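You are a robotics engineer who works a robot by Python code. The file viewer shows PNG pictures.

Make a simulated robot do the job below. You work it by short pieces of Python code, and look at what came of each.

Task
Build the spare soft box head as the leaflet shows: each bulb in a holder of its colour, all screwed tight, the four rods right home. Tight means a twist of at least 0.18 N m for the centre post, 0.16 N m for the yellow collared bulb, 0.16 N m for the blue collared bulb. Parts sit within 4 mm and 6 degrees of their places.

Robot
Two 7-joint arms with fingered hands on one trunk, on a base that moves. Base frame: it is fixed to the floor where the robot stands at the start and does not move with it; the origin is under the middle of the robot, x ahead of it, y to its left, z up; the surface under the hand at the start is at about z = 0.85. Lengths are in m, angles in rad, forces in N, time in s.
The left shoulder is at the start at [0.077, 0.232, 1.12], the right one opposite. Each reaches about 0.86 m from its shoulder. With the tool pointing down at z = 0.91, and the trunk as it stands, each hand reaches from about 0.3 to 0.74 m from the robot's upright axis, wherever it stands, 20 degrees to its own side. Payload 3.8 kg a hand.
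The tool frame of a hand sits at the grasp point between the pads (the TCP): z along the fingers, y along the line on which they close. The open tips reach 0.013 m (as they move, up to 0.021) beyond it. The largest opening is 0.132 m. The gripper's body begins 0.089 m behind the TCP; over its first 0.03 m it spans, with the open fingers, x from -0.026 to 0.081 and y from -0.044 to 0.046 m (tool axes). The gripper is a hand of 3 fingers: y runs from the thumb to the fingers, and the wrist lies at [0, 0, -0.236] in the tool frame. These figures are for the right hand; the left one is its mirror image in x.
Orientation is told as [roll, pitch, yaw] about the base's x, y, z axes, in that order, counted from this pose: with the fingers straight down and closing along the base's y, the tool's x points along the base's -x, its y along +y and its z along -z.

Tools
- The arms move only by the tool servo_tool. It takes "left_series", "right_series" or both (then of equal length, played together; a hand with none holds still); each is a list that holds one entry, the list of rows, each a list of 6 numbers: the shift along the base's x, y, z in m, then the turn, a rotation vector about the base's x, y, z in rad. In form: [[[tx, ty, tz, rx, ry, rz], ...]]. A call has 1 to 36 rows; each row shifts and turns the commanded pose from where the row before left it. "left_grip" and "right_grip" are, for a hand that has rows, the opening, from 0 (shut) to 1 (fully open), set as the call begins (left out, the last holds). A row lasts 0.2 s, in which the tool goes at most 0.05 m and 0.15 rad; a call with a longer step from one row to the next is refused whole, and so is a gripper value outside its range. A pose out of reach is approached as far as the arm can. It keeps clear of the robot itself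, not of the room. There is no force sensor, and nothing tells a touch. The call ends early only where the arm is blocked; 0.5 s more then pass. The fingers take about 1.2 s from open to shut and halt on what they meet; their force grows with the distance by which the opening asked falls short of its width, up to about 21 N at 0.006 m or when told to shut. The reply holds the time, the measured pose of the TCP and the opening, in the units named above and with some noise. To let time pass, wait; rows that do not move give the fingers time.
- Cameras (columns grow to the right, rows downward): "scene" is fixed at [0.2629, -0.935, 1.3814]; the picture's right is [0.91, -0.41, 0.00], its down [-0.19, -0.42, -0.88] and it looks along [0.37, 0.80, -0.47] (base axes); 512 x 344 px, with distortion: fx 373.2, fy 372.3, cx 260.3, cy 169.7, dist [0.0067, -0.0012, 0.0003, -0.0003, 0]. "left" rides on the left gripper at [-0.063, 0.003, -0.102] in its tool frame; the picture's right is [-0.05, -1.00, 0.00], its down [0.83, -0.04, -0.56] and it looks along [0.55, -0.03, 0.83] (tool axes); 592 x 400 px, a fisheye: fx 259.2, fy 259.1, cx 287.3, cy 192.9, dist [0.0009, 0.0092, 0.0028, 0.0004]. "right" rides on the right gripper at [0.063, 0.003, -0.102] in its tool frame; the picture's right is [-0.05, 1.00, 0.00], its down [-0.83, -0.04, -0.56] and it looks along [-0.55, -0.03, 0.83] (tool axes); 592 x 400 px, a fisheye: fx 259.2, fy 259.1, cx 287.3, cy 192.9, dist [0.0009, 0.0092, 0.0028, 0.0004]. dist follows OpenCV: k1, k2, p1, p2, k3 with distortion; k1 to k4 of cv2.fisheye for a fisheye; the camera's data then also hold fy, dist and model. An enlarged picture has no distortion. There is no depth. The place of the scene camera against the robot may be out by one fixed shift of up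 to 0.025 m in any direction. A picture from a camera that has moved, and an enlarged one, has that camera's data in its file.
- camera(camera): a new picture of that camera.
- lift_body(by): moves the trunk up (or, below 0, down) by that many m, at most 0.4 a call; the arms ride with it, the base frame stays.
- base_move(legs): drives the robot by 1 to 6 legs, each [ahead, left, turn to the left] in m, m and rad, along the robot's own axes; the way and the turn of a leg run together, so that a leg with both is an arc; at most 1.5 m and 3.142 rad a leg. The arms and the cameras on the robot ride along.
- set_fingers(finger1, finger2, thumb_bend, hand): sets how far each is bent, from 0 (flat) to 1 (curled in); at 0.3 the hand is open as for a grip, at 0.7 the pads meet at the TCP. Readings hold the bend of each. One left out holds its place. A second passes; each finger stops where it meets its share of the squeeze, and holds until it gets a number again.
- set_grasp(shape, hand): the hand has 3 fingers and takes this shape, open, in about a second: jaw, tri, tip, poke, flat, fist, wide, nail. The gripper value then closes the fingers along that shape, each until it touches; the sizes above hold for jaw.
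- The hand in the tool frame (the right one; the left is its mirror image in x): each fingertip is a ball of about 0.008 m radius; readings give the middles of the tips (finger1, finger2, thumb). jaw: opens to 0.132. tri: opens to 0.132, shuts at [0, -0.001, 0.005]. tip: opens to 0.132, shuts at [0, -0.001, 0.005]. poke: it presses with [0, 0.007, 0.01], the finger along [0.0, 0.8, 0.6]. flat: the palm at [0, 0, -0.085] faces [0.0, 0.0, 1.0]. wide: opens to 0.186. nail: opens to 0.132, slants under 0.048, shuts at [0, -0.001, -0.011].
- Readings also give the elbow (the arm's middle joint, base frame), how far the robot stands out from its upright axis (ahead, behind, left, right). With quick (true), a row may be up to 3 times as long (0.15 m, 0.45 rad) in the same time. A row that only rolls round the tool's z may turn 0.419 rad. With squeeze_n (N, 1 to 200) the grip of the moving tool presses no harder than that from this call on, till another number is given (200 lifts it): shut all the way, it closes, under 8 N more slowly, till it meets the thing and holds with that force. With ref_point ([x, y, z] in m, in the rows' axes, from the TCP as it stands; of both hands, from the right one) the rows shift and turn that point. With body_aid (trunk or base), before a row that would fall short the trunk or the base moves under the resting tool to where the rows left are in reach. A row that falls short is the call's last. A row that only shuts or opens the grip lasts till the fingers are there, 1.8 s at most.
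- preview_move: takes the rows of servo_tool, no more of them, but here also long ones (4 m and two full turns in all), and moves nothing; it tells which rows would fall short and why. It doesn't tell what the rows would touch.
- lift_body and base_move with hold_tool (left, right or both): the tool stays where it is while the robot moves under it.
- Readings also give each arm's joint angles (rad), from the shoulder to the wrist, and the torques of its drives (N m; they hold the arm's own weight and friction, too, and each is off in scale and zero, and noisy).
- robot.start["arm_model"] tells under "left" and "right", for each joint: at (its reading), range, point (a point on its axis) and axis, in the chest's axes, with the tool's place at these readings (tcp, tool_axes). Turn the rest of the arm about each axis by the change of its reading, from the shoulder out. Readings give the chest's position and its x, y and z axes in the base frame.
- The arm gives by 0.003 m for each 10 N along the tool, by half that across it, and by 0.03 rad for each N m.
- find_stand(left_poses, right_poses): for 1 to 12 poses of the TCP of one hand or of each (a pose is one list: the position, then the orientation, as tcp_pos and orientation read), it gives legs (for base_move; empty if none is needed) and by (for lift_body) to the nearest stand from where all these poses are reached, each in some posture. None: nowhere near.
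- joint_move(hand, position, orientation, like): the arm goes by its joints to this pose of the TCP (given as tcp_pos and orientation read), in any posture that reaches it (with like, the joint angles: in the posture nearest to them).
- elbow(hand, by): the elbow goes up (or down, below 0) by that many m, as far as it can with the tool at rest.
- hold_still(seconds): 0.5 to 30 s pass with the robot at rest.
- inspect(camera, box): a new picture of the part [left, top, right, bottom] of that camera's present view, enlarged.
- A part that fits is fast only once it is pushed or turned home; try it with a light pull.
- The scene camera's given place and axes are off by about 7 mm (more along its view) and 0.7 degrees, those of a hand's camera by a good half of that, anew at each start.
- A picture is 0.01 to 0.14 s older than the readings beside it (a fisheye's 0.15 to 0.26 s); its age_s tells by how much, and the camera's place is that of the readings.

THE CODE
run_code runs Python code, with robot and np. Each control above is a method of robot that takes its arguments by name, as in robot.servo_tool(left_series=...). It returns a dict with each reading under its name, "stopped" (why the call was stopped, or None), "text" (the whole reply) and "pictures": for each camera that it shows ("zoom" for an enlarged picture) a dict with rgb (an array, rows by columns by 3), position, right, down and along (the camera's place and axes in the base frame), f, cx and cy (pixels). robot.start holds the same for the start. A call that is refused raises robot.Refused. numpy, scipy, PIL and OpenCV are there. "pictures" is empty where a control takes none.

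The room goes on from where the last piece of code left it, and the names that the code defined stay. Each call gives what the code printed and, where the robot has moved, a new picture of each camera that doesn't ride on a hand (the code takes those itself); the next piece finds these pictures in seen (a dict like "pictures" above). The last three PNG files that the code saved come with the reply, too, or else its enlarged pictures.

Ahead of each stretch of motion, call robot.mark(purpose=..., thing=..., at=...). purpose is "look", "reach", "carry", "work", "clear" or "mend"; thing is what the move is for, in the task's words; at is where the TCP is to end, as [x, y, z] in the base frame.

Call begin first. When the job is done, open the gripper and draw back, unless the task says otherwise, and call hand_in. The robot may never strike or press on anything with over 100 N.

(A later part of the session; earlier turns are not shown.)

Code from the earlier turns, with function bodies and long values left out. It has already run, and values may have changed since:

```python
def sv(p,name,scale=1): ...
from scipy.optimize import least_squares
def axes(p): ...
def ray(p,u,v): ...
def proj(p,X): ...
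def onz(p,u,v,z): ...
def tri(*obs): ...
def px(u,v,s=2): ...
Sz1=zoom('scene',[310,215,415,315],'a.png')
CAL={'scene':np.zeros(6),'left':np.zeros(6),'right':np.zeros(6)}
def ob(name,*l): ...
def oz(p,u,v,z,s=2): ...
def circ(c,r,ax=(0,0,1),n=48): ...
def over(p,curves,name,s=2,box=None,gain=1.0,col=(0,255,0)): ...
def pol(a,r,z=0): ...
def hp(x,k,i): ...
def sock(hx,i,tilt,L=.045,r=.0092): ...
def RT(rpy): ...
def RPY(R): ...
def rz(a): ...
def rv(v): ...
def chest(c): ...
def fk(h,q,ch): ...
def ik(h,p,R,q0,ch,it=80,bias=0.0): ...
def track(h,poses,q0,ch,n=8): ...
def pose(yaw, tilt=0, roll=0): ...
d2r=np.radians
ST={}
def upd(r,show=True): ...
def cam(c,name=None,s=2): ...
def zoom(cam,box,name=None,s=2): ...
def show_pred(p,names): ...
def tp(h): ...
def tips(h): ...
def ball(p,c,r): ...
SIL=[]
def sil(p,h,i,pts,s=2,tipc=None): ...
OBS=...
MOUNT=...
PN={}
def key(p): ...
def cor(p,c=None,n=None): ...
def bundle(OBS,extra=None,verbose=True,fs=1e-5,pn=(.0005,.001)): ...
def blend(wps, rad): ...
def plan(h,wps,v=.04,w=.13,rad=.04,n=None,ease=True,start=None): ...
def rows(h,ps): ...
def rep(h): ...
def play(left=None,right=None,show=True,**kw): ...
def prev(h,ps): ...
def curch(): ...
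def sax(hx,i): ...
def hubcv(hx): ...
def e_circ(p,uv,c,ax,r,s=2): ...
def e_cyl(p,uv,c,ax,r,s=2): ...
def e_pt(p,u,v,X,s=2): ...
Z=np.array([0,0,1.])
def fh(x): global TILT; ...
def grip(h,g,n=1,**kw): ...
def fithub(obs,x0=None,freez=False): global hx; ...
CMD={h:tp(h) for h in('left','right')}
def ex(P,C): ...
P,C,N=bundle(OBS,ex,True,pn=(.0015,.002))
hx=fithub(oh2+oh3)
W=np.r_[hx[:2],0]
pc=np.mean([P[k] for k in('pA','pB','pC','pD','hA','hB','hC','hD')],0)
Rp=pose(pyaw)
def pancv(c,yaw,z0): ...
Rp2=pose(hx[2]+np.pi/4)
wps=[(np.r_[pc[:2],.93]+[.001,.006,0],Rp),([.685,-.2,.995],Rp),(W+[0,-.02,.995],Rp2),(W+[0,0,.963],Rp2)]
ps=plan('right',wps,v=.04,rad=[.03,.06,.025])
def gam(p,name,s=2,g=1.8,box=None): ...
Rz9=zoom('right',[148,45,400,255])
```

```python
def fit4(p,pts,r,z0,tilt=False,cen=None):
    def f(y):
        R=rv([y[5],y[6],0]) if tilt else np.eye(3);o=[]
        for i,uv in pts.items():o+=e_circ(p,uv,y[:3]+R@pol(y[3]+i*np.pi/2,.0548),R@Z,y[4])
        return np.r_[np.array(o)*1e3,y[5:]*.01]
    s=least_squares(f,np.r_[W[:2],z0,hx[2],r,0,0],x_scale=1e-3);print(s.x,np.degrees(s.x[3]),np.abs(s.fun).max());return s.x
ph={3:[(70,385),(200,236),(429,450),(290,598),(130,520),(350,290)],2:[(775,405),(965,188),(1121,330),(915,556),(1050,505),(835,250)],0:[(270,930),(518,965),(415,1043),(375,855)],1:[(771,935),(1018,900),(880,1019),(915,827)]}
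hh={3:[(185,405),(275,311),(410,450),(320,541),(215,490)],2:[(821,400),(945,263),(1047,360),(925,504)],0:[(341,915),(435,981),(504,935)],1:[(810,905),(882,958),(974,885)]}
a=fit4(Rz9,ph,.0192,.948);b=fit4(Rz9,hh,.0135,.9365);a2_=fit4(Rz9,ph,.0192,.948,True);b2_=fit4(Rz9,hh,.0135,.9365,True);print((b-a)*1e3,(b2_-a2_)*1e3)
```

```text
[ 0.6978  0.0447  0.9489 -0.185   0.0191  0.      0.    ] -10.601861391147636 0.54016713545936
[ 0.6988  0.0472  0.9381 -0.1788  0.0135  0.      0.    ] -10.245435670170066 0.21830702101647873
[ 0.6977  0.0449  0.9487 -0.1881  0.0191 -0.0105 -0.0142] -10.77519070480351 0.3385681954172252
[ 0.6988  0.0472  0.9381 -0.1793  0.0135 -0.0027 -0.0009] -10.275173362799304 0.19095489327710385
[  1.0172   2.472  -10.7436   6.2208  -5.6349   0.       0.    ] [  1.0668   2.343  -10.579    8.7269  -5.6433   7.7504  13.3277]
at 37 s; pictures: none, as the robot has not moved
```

```python
p0,R_=CMD['right'];Rp2=rv([.004,.007,.007])@R_;p1=p0+[.0011,.0023,-.005];p2=p1+[0,0,-.011]
r=play(right=plan('right',[(p1,Rp2),(p2,Rp2)],v=.005,rad=.002))
Rz10=zoom('right',[148,45,400,255]);gam(Rz10,'a.png',2,1.8)
```

```text
{"right joints allow a turn about the tool's z of": [3.84, -2.094]}
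right t 38.2 tcp [0.6995 0.0504 0.9457] err mm [-0.1  0.7 -1.3] mrad [-4.  3.  3.] w 0.1486 
   q [1.927, 0.819, -1.171, 1.265, 1.614, -1.714, -0.881] tq [18.25, 3.98, 5.86, 0.66, -0.03, 0.05, 0.09] elb [0.5928, -0.223, 1.1401]
at 38 s; pictures: scene, a.png
```

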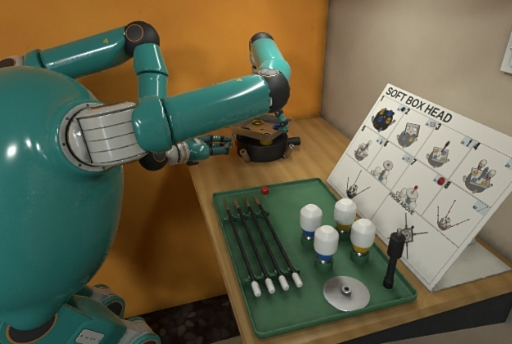

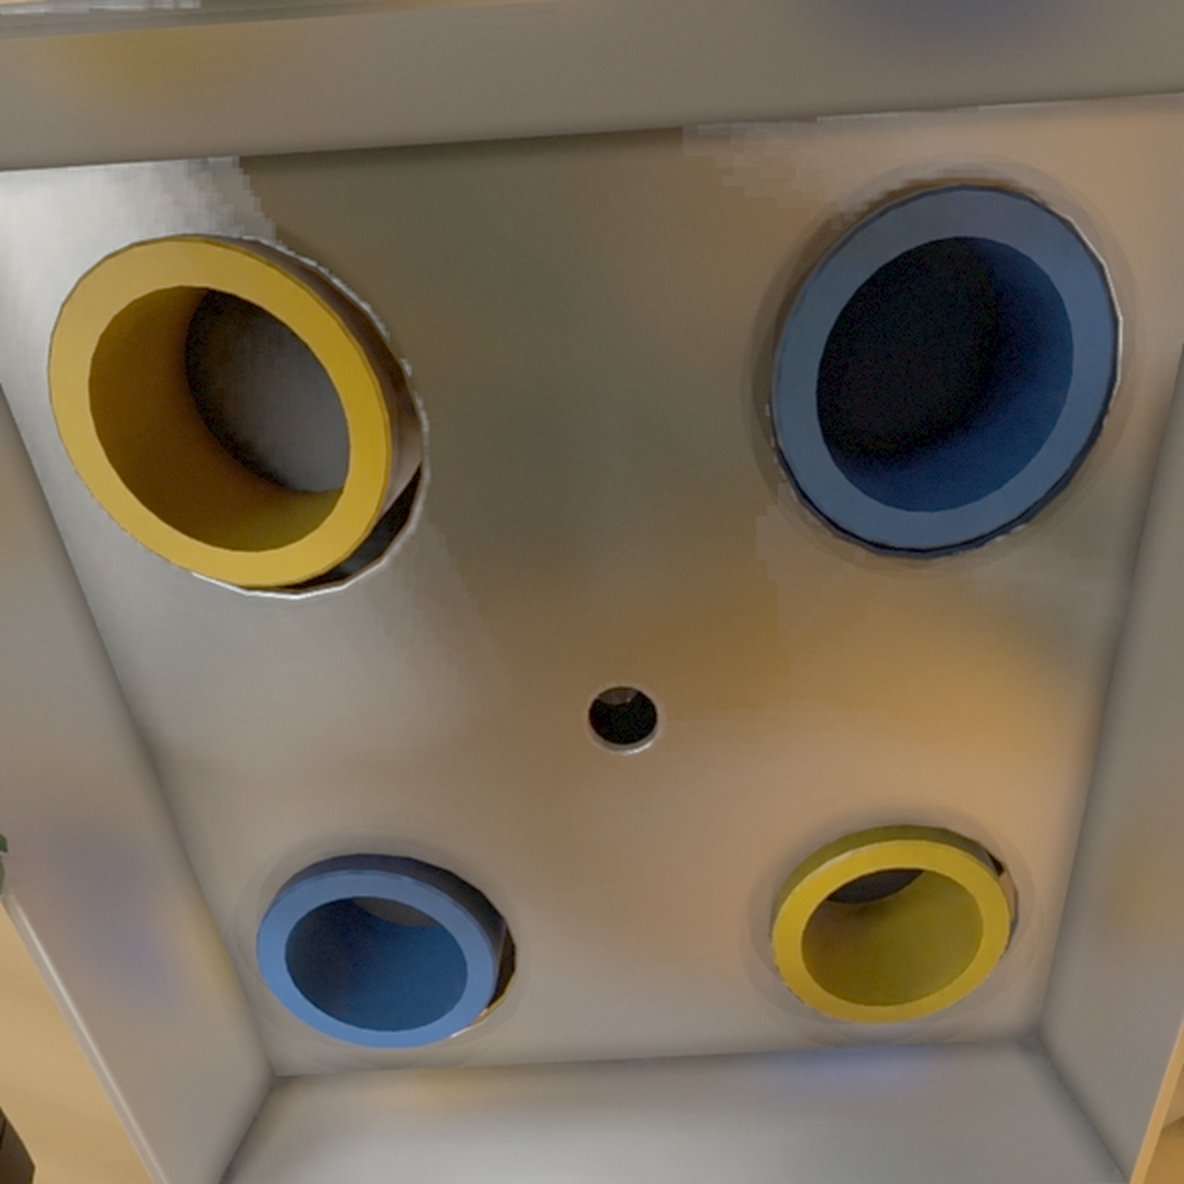

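```python
p0,R_=CMD['right'];p1=p0+[-.0003,-.0009,-.005];p2=p1+[0,0,-.0145]
r=play(right=plan('right',[(p1,R_),(p2,R_)],v=.007,rad=.002))
Rz10=zoom('right',[148,45,400,255]);gam(Rz10,'a.png',2,1.8);Lz9=zoom('left',[155,20,385,180],'b.png')
```

```text
{"right joints allow a turn about the tool's z of": [3.84, -2.094]}
right t 39.5 tcp [0.6988 0.0494 0.9281] err mm [-0.5  0.6  0.6] mrad [-1.  0.  1.] w 0.1478 
   q [1.895, 0.819, -1.176, 1.281, 1.597, -1.686, -0.878] tq [16.83, 3.78, 5.27, 0.48, -0.04, 0.11, 0.07] elb [0.5928, -0.2296, 1.1293]
at 40 s; pictures: scene, a.png, b.png
```

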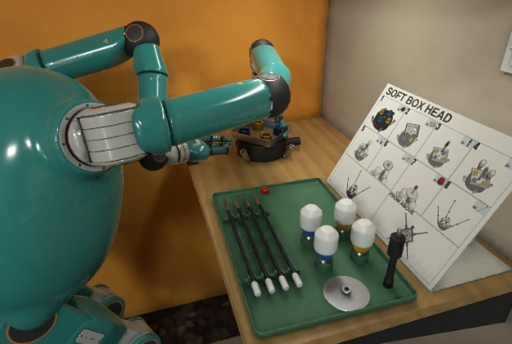

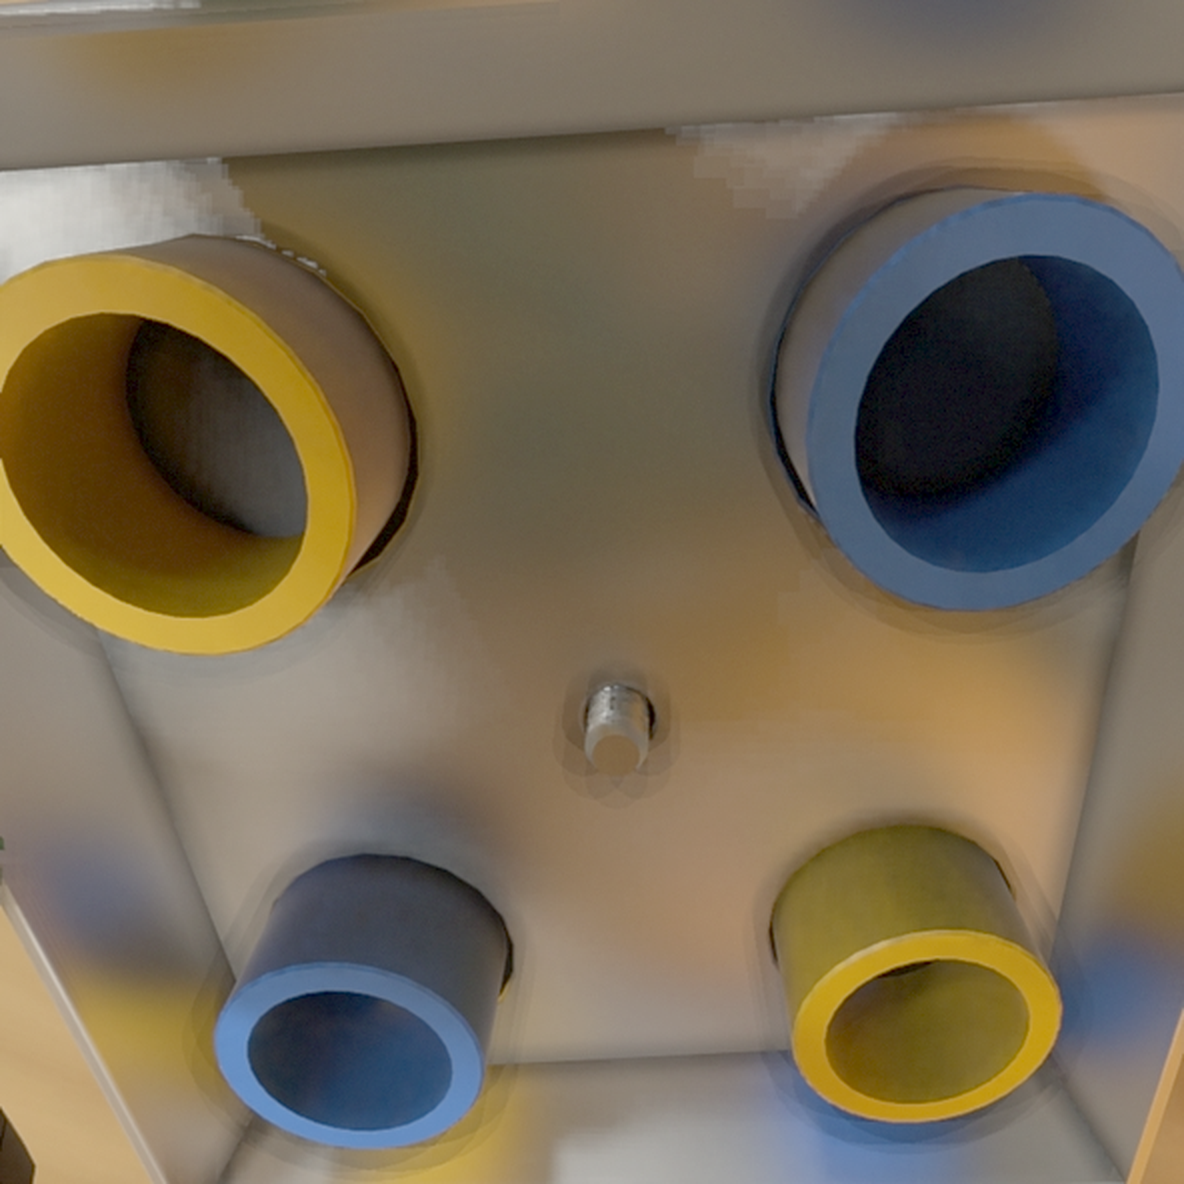

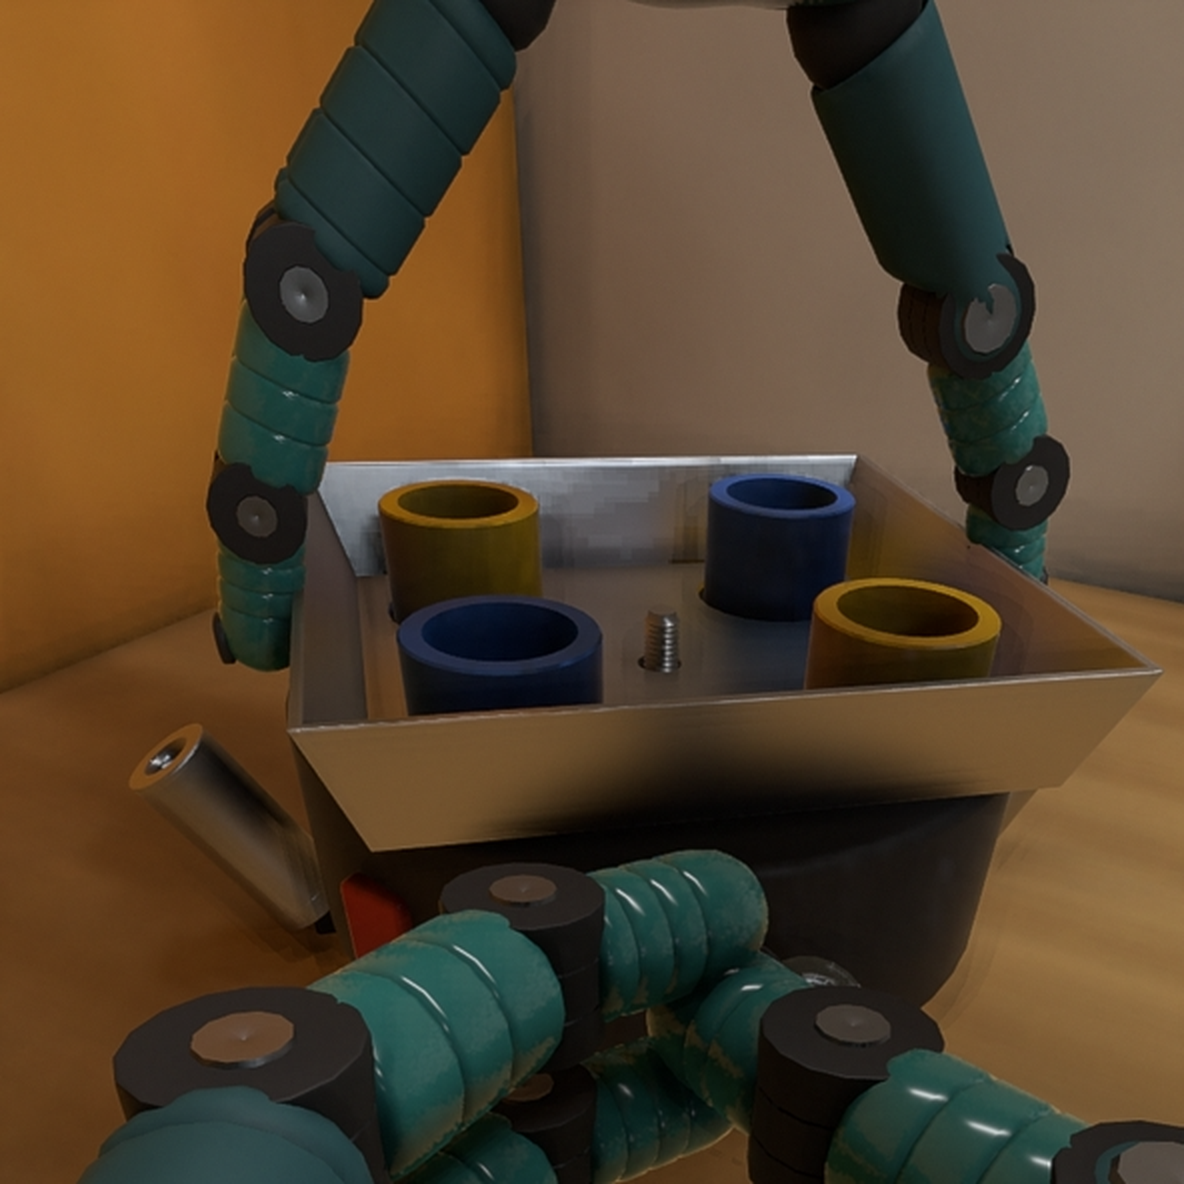

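```python
hh={3:[(135,314),(307,490),(190,617),(240,355)],2:[(855,440),(1030,255),(1158,380),(975,572)],0:[(248,1050),(452,1070),(335,993),(360,1130)],1:[(827,1045),(1029,1015),(940,960),(915,1105)]}
b=fit4(Rz10,hh,.0135,.9365);a=fit4(Rz10,ph,.0192,.912)
pp=P['post']
def rad_at(p,u,v,c,s=2):
    o,d=ray(cor(p),*px(u,v,s));m=np.cross(d,Z);m/=np.linalg.norm(m);r=(c-o)@m
    t=((c-o)[:2]@d[:2])/(d[:2]@d[:2]);return round(float(r)*1e3,1),round(float(o[2]+t*d[2]),4)
print('post');print([rad_at(Sz1,u,v,pp) for u,v in[(751,98),(781,98),(702,140),(810,160),(681,255),(783,285),(692,330),(745,335),(673,420),(729,425),(659,437),(729,452),(651,478),(722,490)]])
print('bulb');print([rad_at(Sz1,u,v,P['b1']) for u,v in[(235,88),(298,92),(183,125),(346,135),(176,200),(341,212),(190,255),(318,266),(203,290),(297,298),(206,305),(293,312),(186,305),(311,312),(180,345),(308,355)]])
```

```text
[ 0.699   0.0453  0.9376 -0.1823  0.0135  0.      0.    ] -10.447078633138931 0.6342220355072908
[ 0.6996  0.0464  0.9143 -0.1809  0.0191  0.      0.    ] -10.361976589824994 0.40818530505458495
post
[(3.4, 0.9851), (-3.3, 0.9872), (12.5, 0.9693), (-12.7, 0.9714), (12.0, 0.9324), (-13.0, 0.9316), (5.8, 0.9093), (-6.8, 0.9124), (5.9, 0.8779), (-7.8, 0.8816), (8.5, 0.8708), (-9.2, 0.8726), (8.4, 0.8559), (-9.5, 0.859)]
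bulb
[(8.3, 0.9493), (-8.4, 0.9505), (21.3, 0.9352), (-22.1, 0.9388), (21.6, 0.9091), (-23.2, 0.9126), (16.5, 0.89), (-18.7, 0.8924), (12.1, 0.8777), (-14.0, 0.8796), (10.9, 0.8724), (-13.3, 0.8743), (16.5, 0.8716), (-18.3, 0.8755), (17.2, 0.8564), (-18.8, 0.8596)]
at 40 s; pictures: none, as the robot has not moved
```

```python
p0,R_=CMD['right']
robot.mark(purpose='clear',thing='reflector pan',at=(p0+[0,0,.06]).tolist())
r=play(right=[CMD['right']]*2+plan('right',[(p0+[0,0,.06],R_)],v=.03),right_grip=.87,squeeze_n=200)
Rq=pose(d2r(55));OFFP=.0021;Tq=np.r_[pp[:2],.958]-Rq[:,1]*OFFP
ps=plan('right',[([.69,-.12,1.03],R_),(Tq+[0,.03,.085],Rq),(Tq+[0,0,.05],Rq)],v=.048,rad=[.08,.03]);print(len(ps));prev('right',ps)
for o in track('right',ps[::3],ST['right_joint angles'],curch(),3):print(o)
```

```text
{"right joints allow a turn about the tool's z of": [3.84, -2.094]}
right t 42.0 tcp [0.6993 0.0488 0.9898] err mm [0.  0.  2.3] mrad [-1.  4.  3.] w 0.1629 
   q [1.981, 0.813, -1.147, 1.218, 1.641, -1.78, -0.899] tq [17.52, 3.84, 5.19, 0.11, -0.04, -0.05, 0.03] elb [0.5873, -0.2189, 1.1618]
15
every row is in reach
right fingertips at the last pose, as now bent (base frame): [[0.597, -0.533, 1.013], [0.611, -0.513, 1.013], [0.751, -0.626, 1.015]]
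(array([ 1.9639,  0.883 , -1.1348,  1.298 ,  1.6532, -1.7859, -0.888 ]), 0.00010325896013131825, array([ 0.5906, -0.2435,  1.163 ]))
(array([ 1.8828,  1.2726, -1.0473,  1.6127,  1.7635, -1.8367, -0.9527]), 4.2970100417514124e-05, array([ 0.571 , -0.3684,  1.1762]))
(array([ 1.7508,  1.6613, -0.9864,  1.7398,  1.8504, -1.8149, -1.3   ]), 4.946793317470378e-05, array([ 0.5048, -0.474 ,  1.1908]))
(array([ 1.625 ,  1.987 , -1.0302,  1.6643,  1.9111, -1.7395, -1.8225]), 5.725875629330141e-05, array([ 0.4231, -0.5306,  1.2155]))
(array([ 1.5655,  2.1349, -1.1673,  1.3778,  1.9298, -1.6971, -2.3976]), 0.00010408797416983148, array([ 0.3822, -0.5451,  1.2284]))
at 42 s; pictures: scene
```

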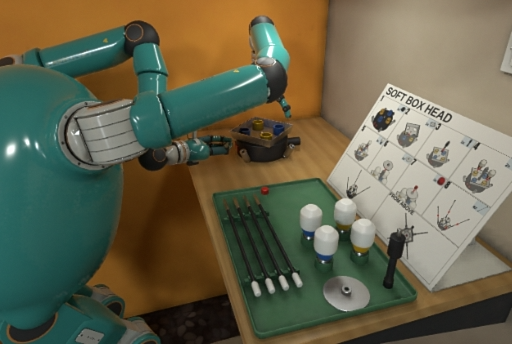

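```python
Rz11=zoom('right',[170,70,390,250],'c.png')
robot.mark(purpose='reach',thing='centre post',at=Tq.tolist())
r=play(right=ps,right_grip=.3);print(ST['right_fingertips'])
def postcv(c,ax=Z): # c: foot centre
    return [circ(c+ax*h,r,ax) for h,r in[(0,.009),(.0155,.009),(.076,.0125),(.115,.0125),(.1306,.003)]]
pf=np.r_[pp[:2],.856]
Rz12=zoom('right',[200,120,370,310]);over(Rz12,postcv(pf),'a.png',2,gain=1.5)
Sz10=zoom('scene',[350,190,450,300]);over(Sz10,postcv(pf)+[ball(Sz10,t,.0075) for t in tips('right')],'b.png',3,gain=1.3)
```

```text
{"right joints allow a turn about the tool's z of": [5.585, -0.349]}
right t 45.5 tcp [ 0.6773 -0.5729  1.0087] err mm [0.2 1.9 0.7] mrad [ 2. -1. -3.] w 0.0559 
   q [1.599, 2.147, -1.33, 1.318, 1.948, -1.602, -2.519] tq [3.33, 6.31, 5.2, -1.37, -0.09, 0.06, 0.07] elb [0.3796, -0.5528, 1.2252]
[[0.0124, 0.036, 0.0049], [-0.0124, 0.0357, 0.0048], [0.0003, -0.0369, 0.0041]]
at 45 s; pictures: scene, c.png, a.png, b.png
```

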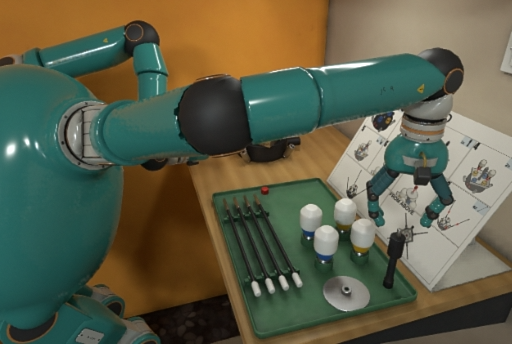

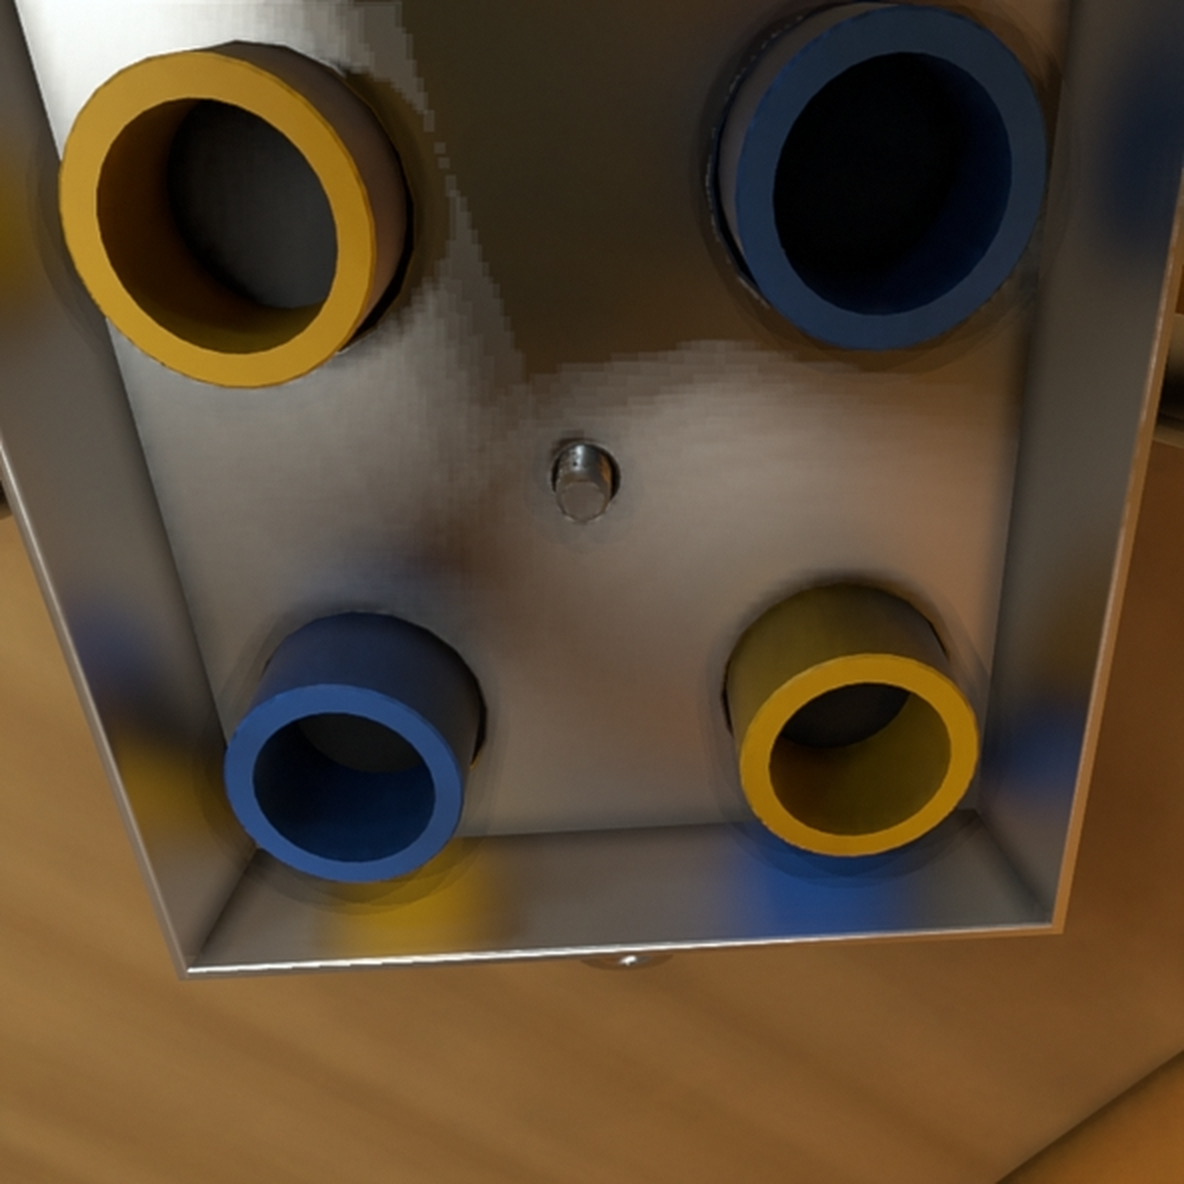

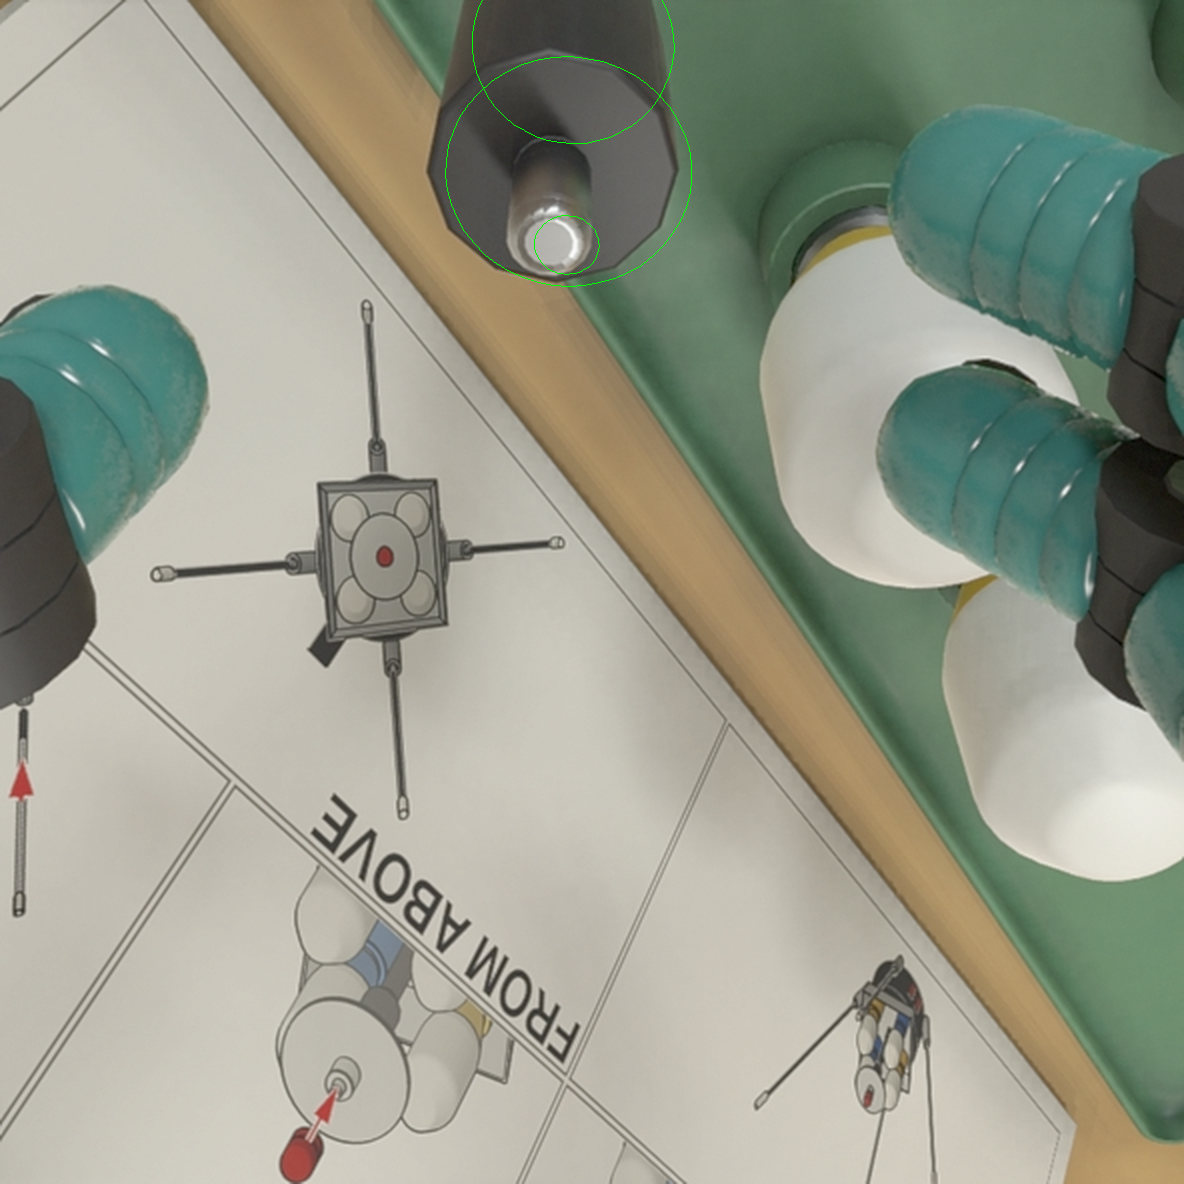

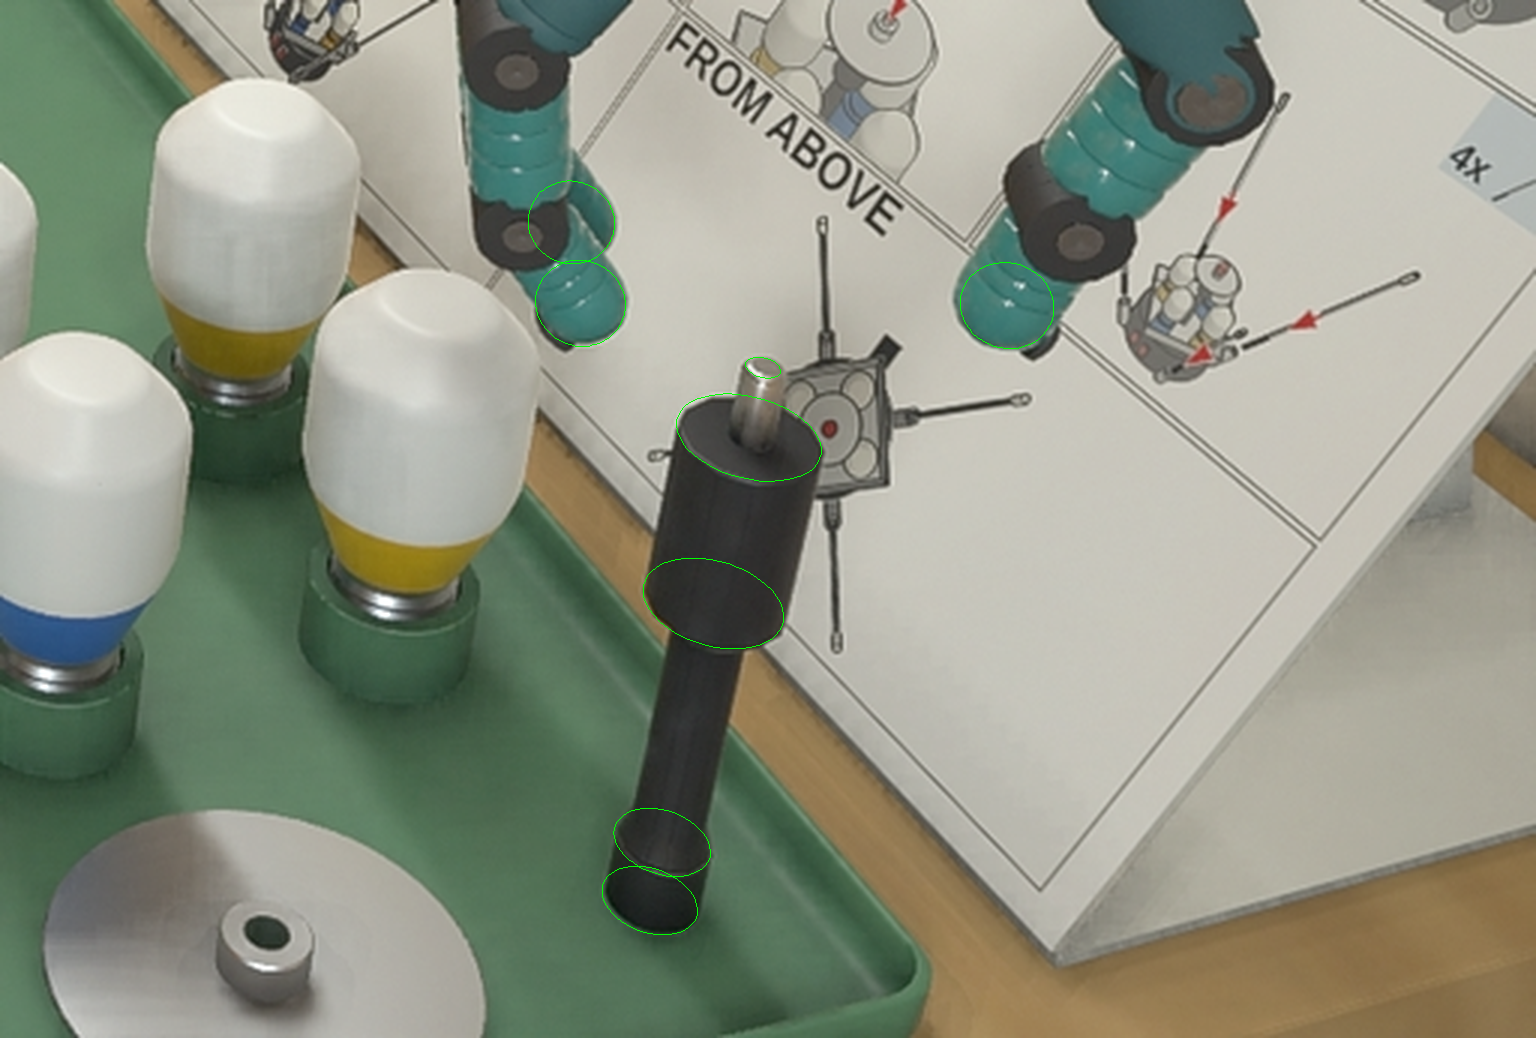

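```python
sil(Rz12,'right',0,[(889,195),(905,148),(950,112),(990,106)],tipc=[.012,.0358,.005]);sil(Rz12,'right',1,[(877,455),(893,400),(940,368),(890,495)],tipc=[-.012,.0358,.005]);sil(Rz12,'right',2,[(209,385),(195,335),(160,298),(110,286),(195,440)],tipc=[0,-.0369,.004])
sil(Sz10,'right',0,[(535,300),(627,305),(582,347)],3,tipc=[.012,.0358,.005]);sil(Sz10,'right',2,[(954,300),(1003,349),(970,337)],3,tipc=[0,-.0369,.004])
ob('post',(Rz12,551,243))
for i,uv in {3:(218,225),2:(893,182),0:(344,785),1:(860,757)}.items():ob('wH%d'%i,(Rz11,*uv))
ob('wS0',(Rz11,582,500))
P,C,N=bundle(OBS,ex,False,pn=(.0008,.0012));CAL.update(C);PN.update(N);print(P['post'],P['wS0'],P['wH0'])
TC=np.zeros(3)
def tcam(p):
    h=p['cam'];q=dict(p);q['position']=MOUNT[h][0]+(TC if h=='right' else 0);q['right'],q['down'],q['along']=MOUNT[h][1];return q
def f(t):
    global TC;TC=t;o=[]
    for p,u,v,h,c,kind,T,R in SIL:
        if p['cam']=='right':
            oo,d=ray(cor(tcam(p)),u,v);e=c-oo;o.append(np.linalg.norm(e-d*(e@d))-[.0074,.0087][kind])
    return np.r_[o,t*.5]*1e3
s=least_squares(f,np.zeros(3),x_scale=1e-3);TC=s.x;print(TC,np.round(s.fun,1))
print('post top in tool',onz(cor(tcam(Rz12)),*px(551,243),1.008-.9866))
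```

```text
cost 108.68579608904706 rad [0.0075 0.0087] sil [-0.1 -0.  -0.3 -0.3 -0.2 -0.3  0.1  0.4  0.5  0.5 -0.  -0.1 -0.1  0.3  0.4 -1.   0.1  0.8 -0.6  0.7 -1.  -0.1  0.4  0.7  0.1  0.6  0.1 -0.2 -0.1 -0.1 -0.
  0.9  0.7  0.3  0.1 -0.3  0.1  0.1 -0.  -0.1  0.  -0.5 -0.3  0.1  0.5  0.2 -1.  -0.1 -0.1 -0.2 -0.4 -0.2  0.   0.1 -0.3  0.1  0.2  0.2 -0.3  0.2  0.1  0.3
  0.6 -0.4 -0.5 -0.1]
scene [-0.0004  0.0086 -0.0048 -0.0117 -0.0125  0.0008  0.    ]
left [-0.0003  0.0015 -0.0018 -0.0012 -0.002   0.0043 -0.    ]
right [ 0.0046  0.0005  0.0017  0.002   0.0029  0.0096 -0.    ]
left [-0.0001 -0.0003 -0.0006  0.001   0.0001 -0.0002]
left [ 0.0007 -0.0004 -0.0008  0.0005  0.0004 -0.0001]
left [-0.001   0.001   0.0005 -0.001  -0.0007 -0.0004]
left [0.     0.0001 0.0002 0.     0.0003 0.0009]
left [ 0.0002 -0.0001  0.0006 -0.0006 -0.0002  0.    ]
right [-0.      0.0004  0.0011 -0.0004 -0.0001  0.0007]
right [ 0.0007  0.0004 -0.0005 -0.0002  0.0005 -0.0001]
right [-0.0013 -0.0008 -0.0019  0.0007 -0.0006 -0.0005]
right [ 0.0002 -0.0002 -0.      0.      0.0001  0.    ]
right [ 0.0005  0.0002  0.0012 -0.0001  0.0001  0.0001]
[ 0.6758 -0.5738  0.9859] [0.699  0.0477 0.9241] [0.7526 0.0373 0.9365]
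[ 0.0002  0.0007 -0.0006] [ 0.1  0.1 -0.1 -0.2 -0.1 -0.1  0.3  0.5  0.6  0.6 -0.  -0.3 -0.5 -0.2 -0.1 -0.1 -0.1 -0.2 -0.3 -0.2 -0.   0.1 -0.2  0.1  0.1  0.2 -0.3  0.2  0.1  0.3 -0.3]
post top in tool [0.0023 0.0007 0.0214]
at 45 s; pictures: none, as the robot has not moved
```

```python
Tq=Tq+Rq[:,0]*.0012-Rq[:,1]*.001
r=play(right=plan('right',[(Tq,Rq)],v=.022),right_grip=.2);print(ST['right_fingertips'])
Rz13=zoom('right',[200,90,370,260]);
def postT(c): return postcv(np.array(c)+[0,0,.1306],-Z)
over(tcam(Rz13),postT([0,OFFP,.958-.986]),'a.png',2,gain=1.5)
```

```text
{"right joints allow a turn about the tool's z of": [5.585, -0.349]}
right t 46.8 tcp [ 0.6779 -0.5763  0.9602] err mm [0.7 0.1 2.2] mrad [ 2. -2. -2.] w 0.0366 
   q [1.553, 2.143, -1.449, 1.368, 1.995, -1.436, -2.529] tq [3.54, 6.43, 5.12, -1.81, -0.03, -0.08, 0.05] elb [0.3817, -0.5456, 1.223]
[[0.0116, 0.026, 0.0052], [-0.0121, 0.0262, 0.0052], [0.0006, -0.0271, 0.0045]]
at 47 s; pictures: scene, a.png
```

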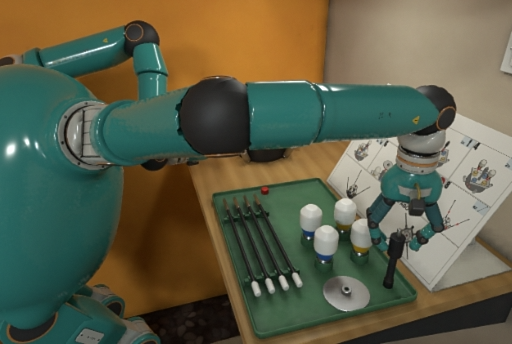

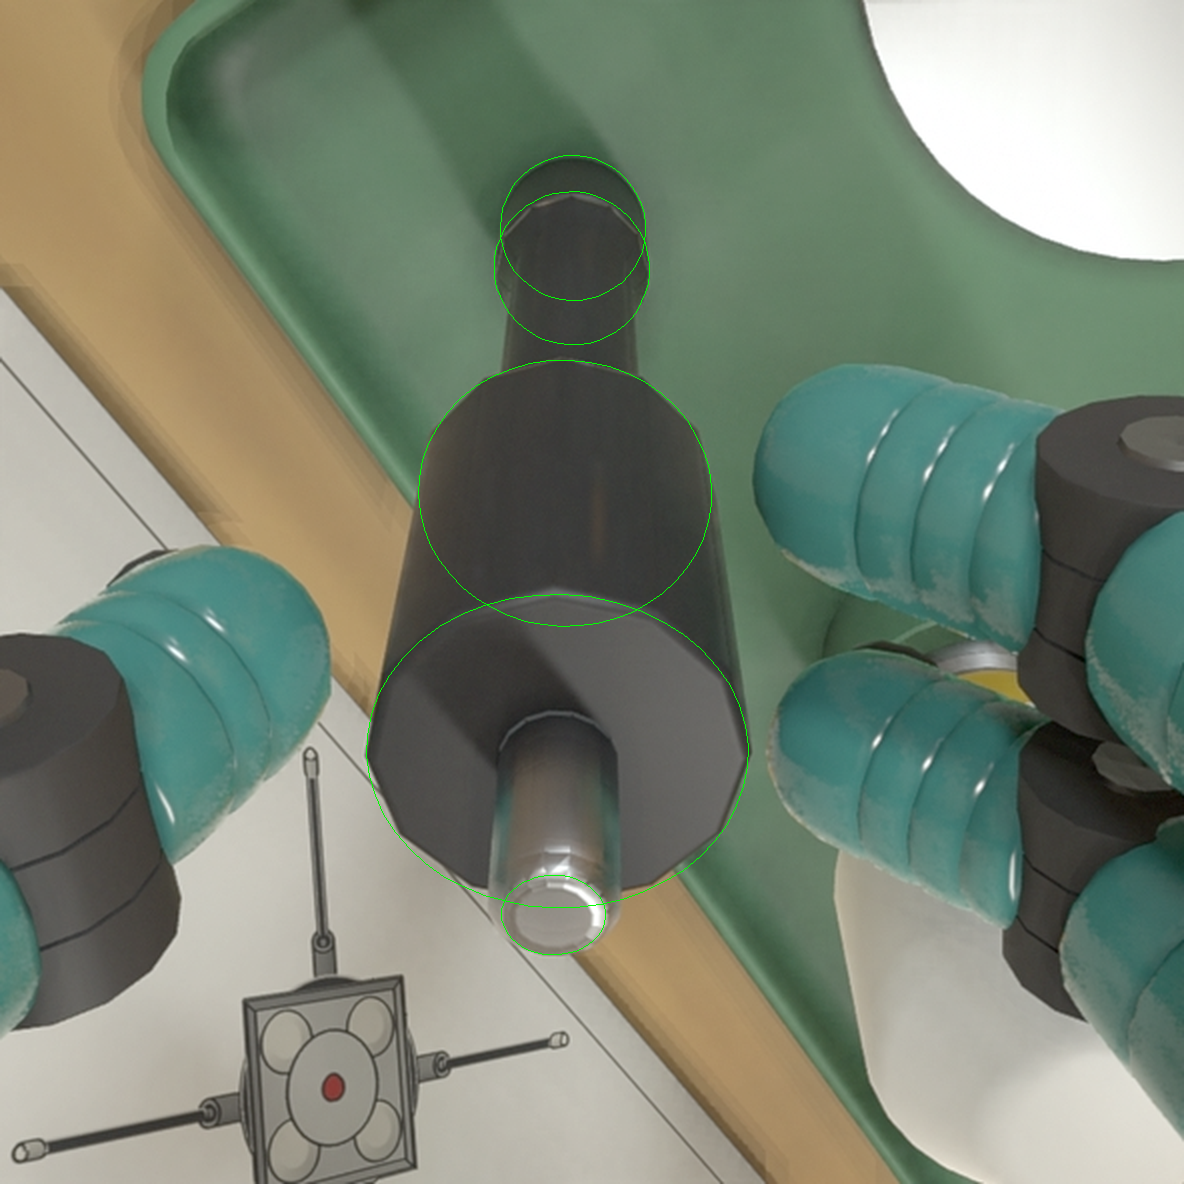

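```python
r=grip('right',0,squeeze_n=7);print(ST['right_fingertips'])
Rz13=zoom('right',[200,90,370,260]);over(tcam(Rz13),postT([0,OFFP,.958-.986]),'a.png',2,gain=1.5)
```

```text
{"right joints allow a turn about the tool's z of": [5.585, -0.349]}
right t 48.1 tcp [ 0.6779 -0.5764  0.9605] err mm [ 0.7 -0.   2.5] mrad [ 2. -2. -2.] w 0.0175 
   q [1.553, 2.145, -1.449, 1.368, 1.995, -1.438, -2.529] tq [3.28, 6.36, 4.83, -1.51, 0.02, 0.06, 0.04] elb [0.3817, -0.5456, 1.223]
[[0.0122, 0.0167, 0.0061], [-0.0116, 0.0183, 0.0055], [-0.0006, -0.0176, 0.0044]]
at 48 s; pictures: scene, a.png
```

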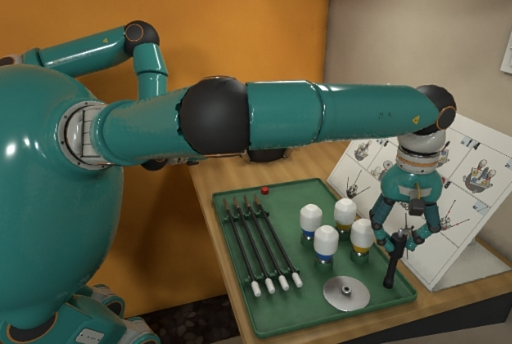

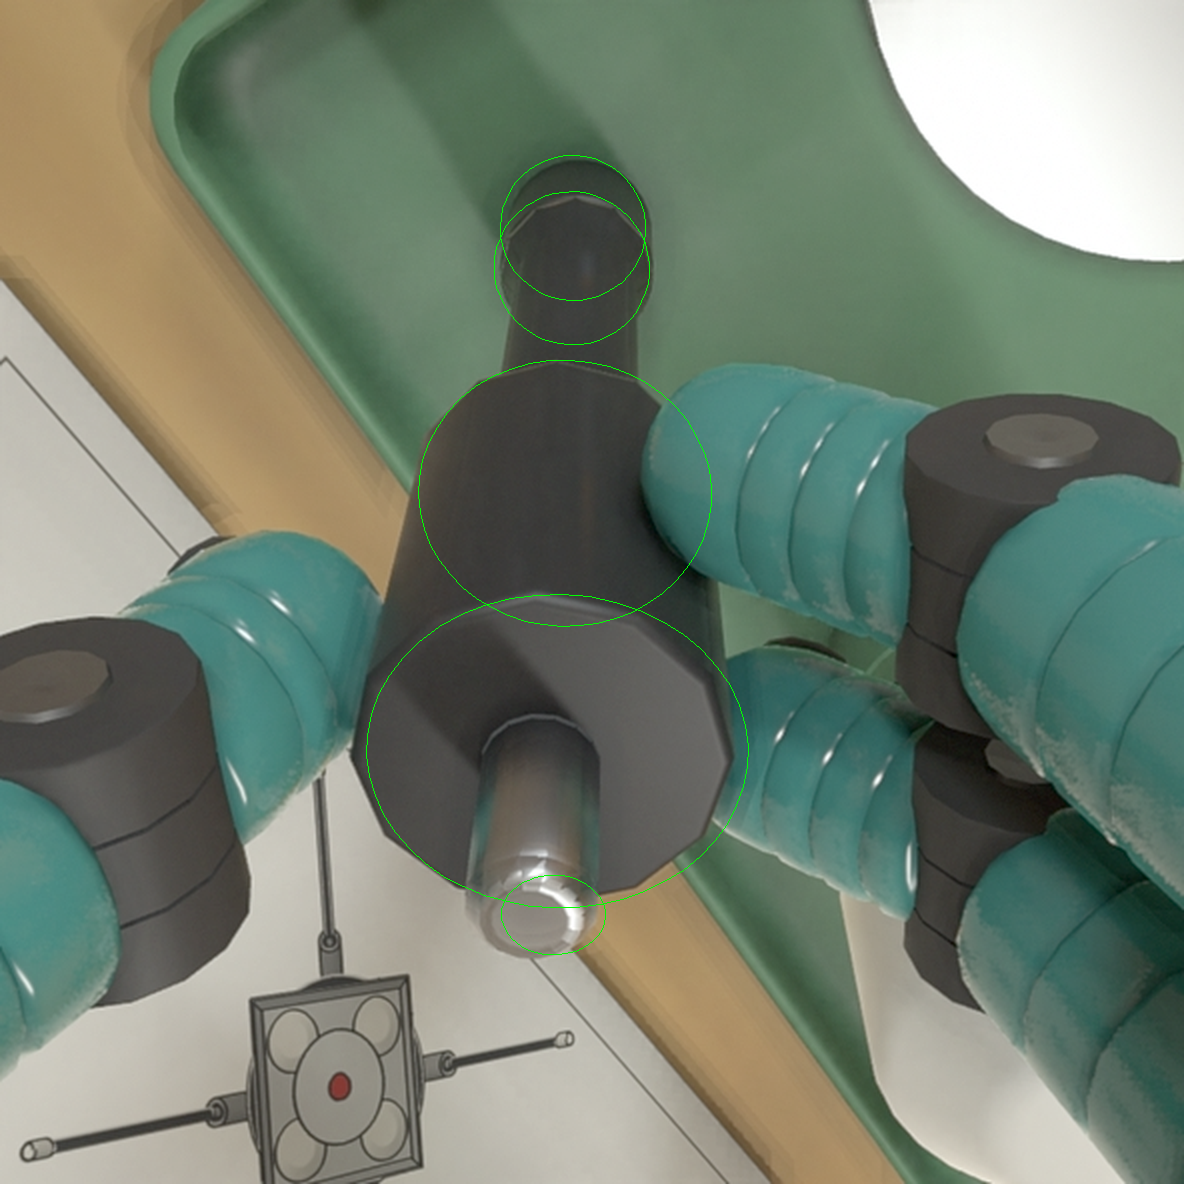

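```python
hx[:2]=P['wS0'][:2]*.5+hx[:2]*.5;W=np.r_[hx[:2],0]
Rs=pose(d2r(135));Ts=W+[0,0,1.036]-Rs[:,1]*.0025
ps=plan('right',[(Tq+[-.005,.005,.125],Rq),([.69,-.15,1.08],pose(d2r(115))),(Ts+[0,0,.035],Rs),(Ts,Rs)],v=.048,rad=[.04,.08,.02]);print(len(ps));prev('right',ps)
robot.mark(purpose='carry',thing='centre post',at=(Ts-[0,0,.012]).tolist())
r=play(right=ps,right_grip=0,squeeze_n=200);print(ST['right_fingertips'])
Rz14=zoom('right',[200,90,370,260]);over(tcam(Rz14),postT([0,OFFP,.958-.986]),'a.png',2,gain=1.8)
Lz10=zoom('left',[215,20,335,140],'b.png');Sz11=zoom('scene',[225,90,305,150],'c.png')
```

```text
18
every row is in reach
right fingertips at the last pose, as now bent (base frame): [[0.698, 0.03, 1.031], [0.679, 0.045, 1.032], [0.713, 0.062, 1.033]]
{"right joints allow a turn about the tool's z of": [5.76, -0.175]}
right t 52.2 tcp [0.7019 0.0516 1.0371] err mm [1.4 2.3 1.1] mrad [ 2. -1.  3.] w 0.0167 
   q [2.051, 0.792, -1.166, 1.138, 1.672, -1.822, -2.684] tq [17.85, 4.58, 5.42, 0.33, 0.03, 0.06, 0.1] elb [0.5836, -0.2105, 1.1955]
[[0.0123, 0.0148, 0.0051], [-0.012, 0.0173, 0.0046], [0.0003, -0.0155, 0.0031]]
at 52 s; pictures: scene, a.png, b.png, c.png
```

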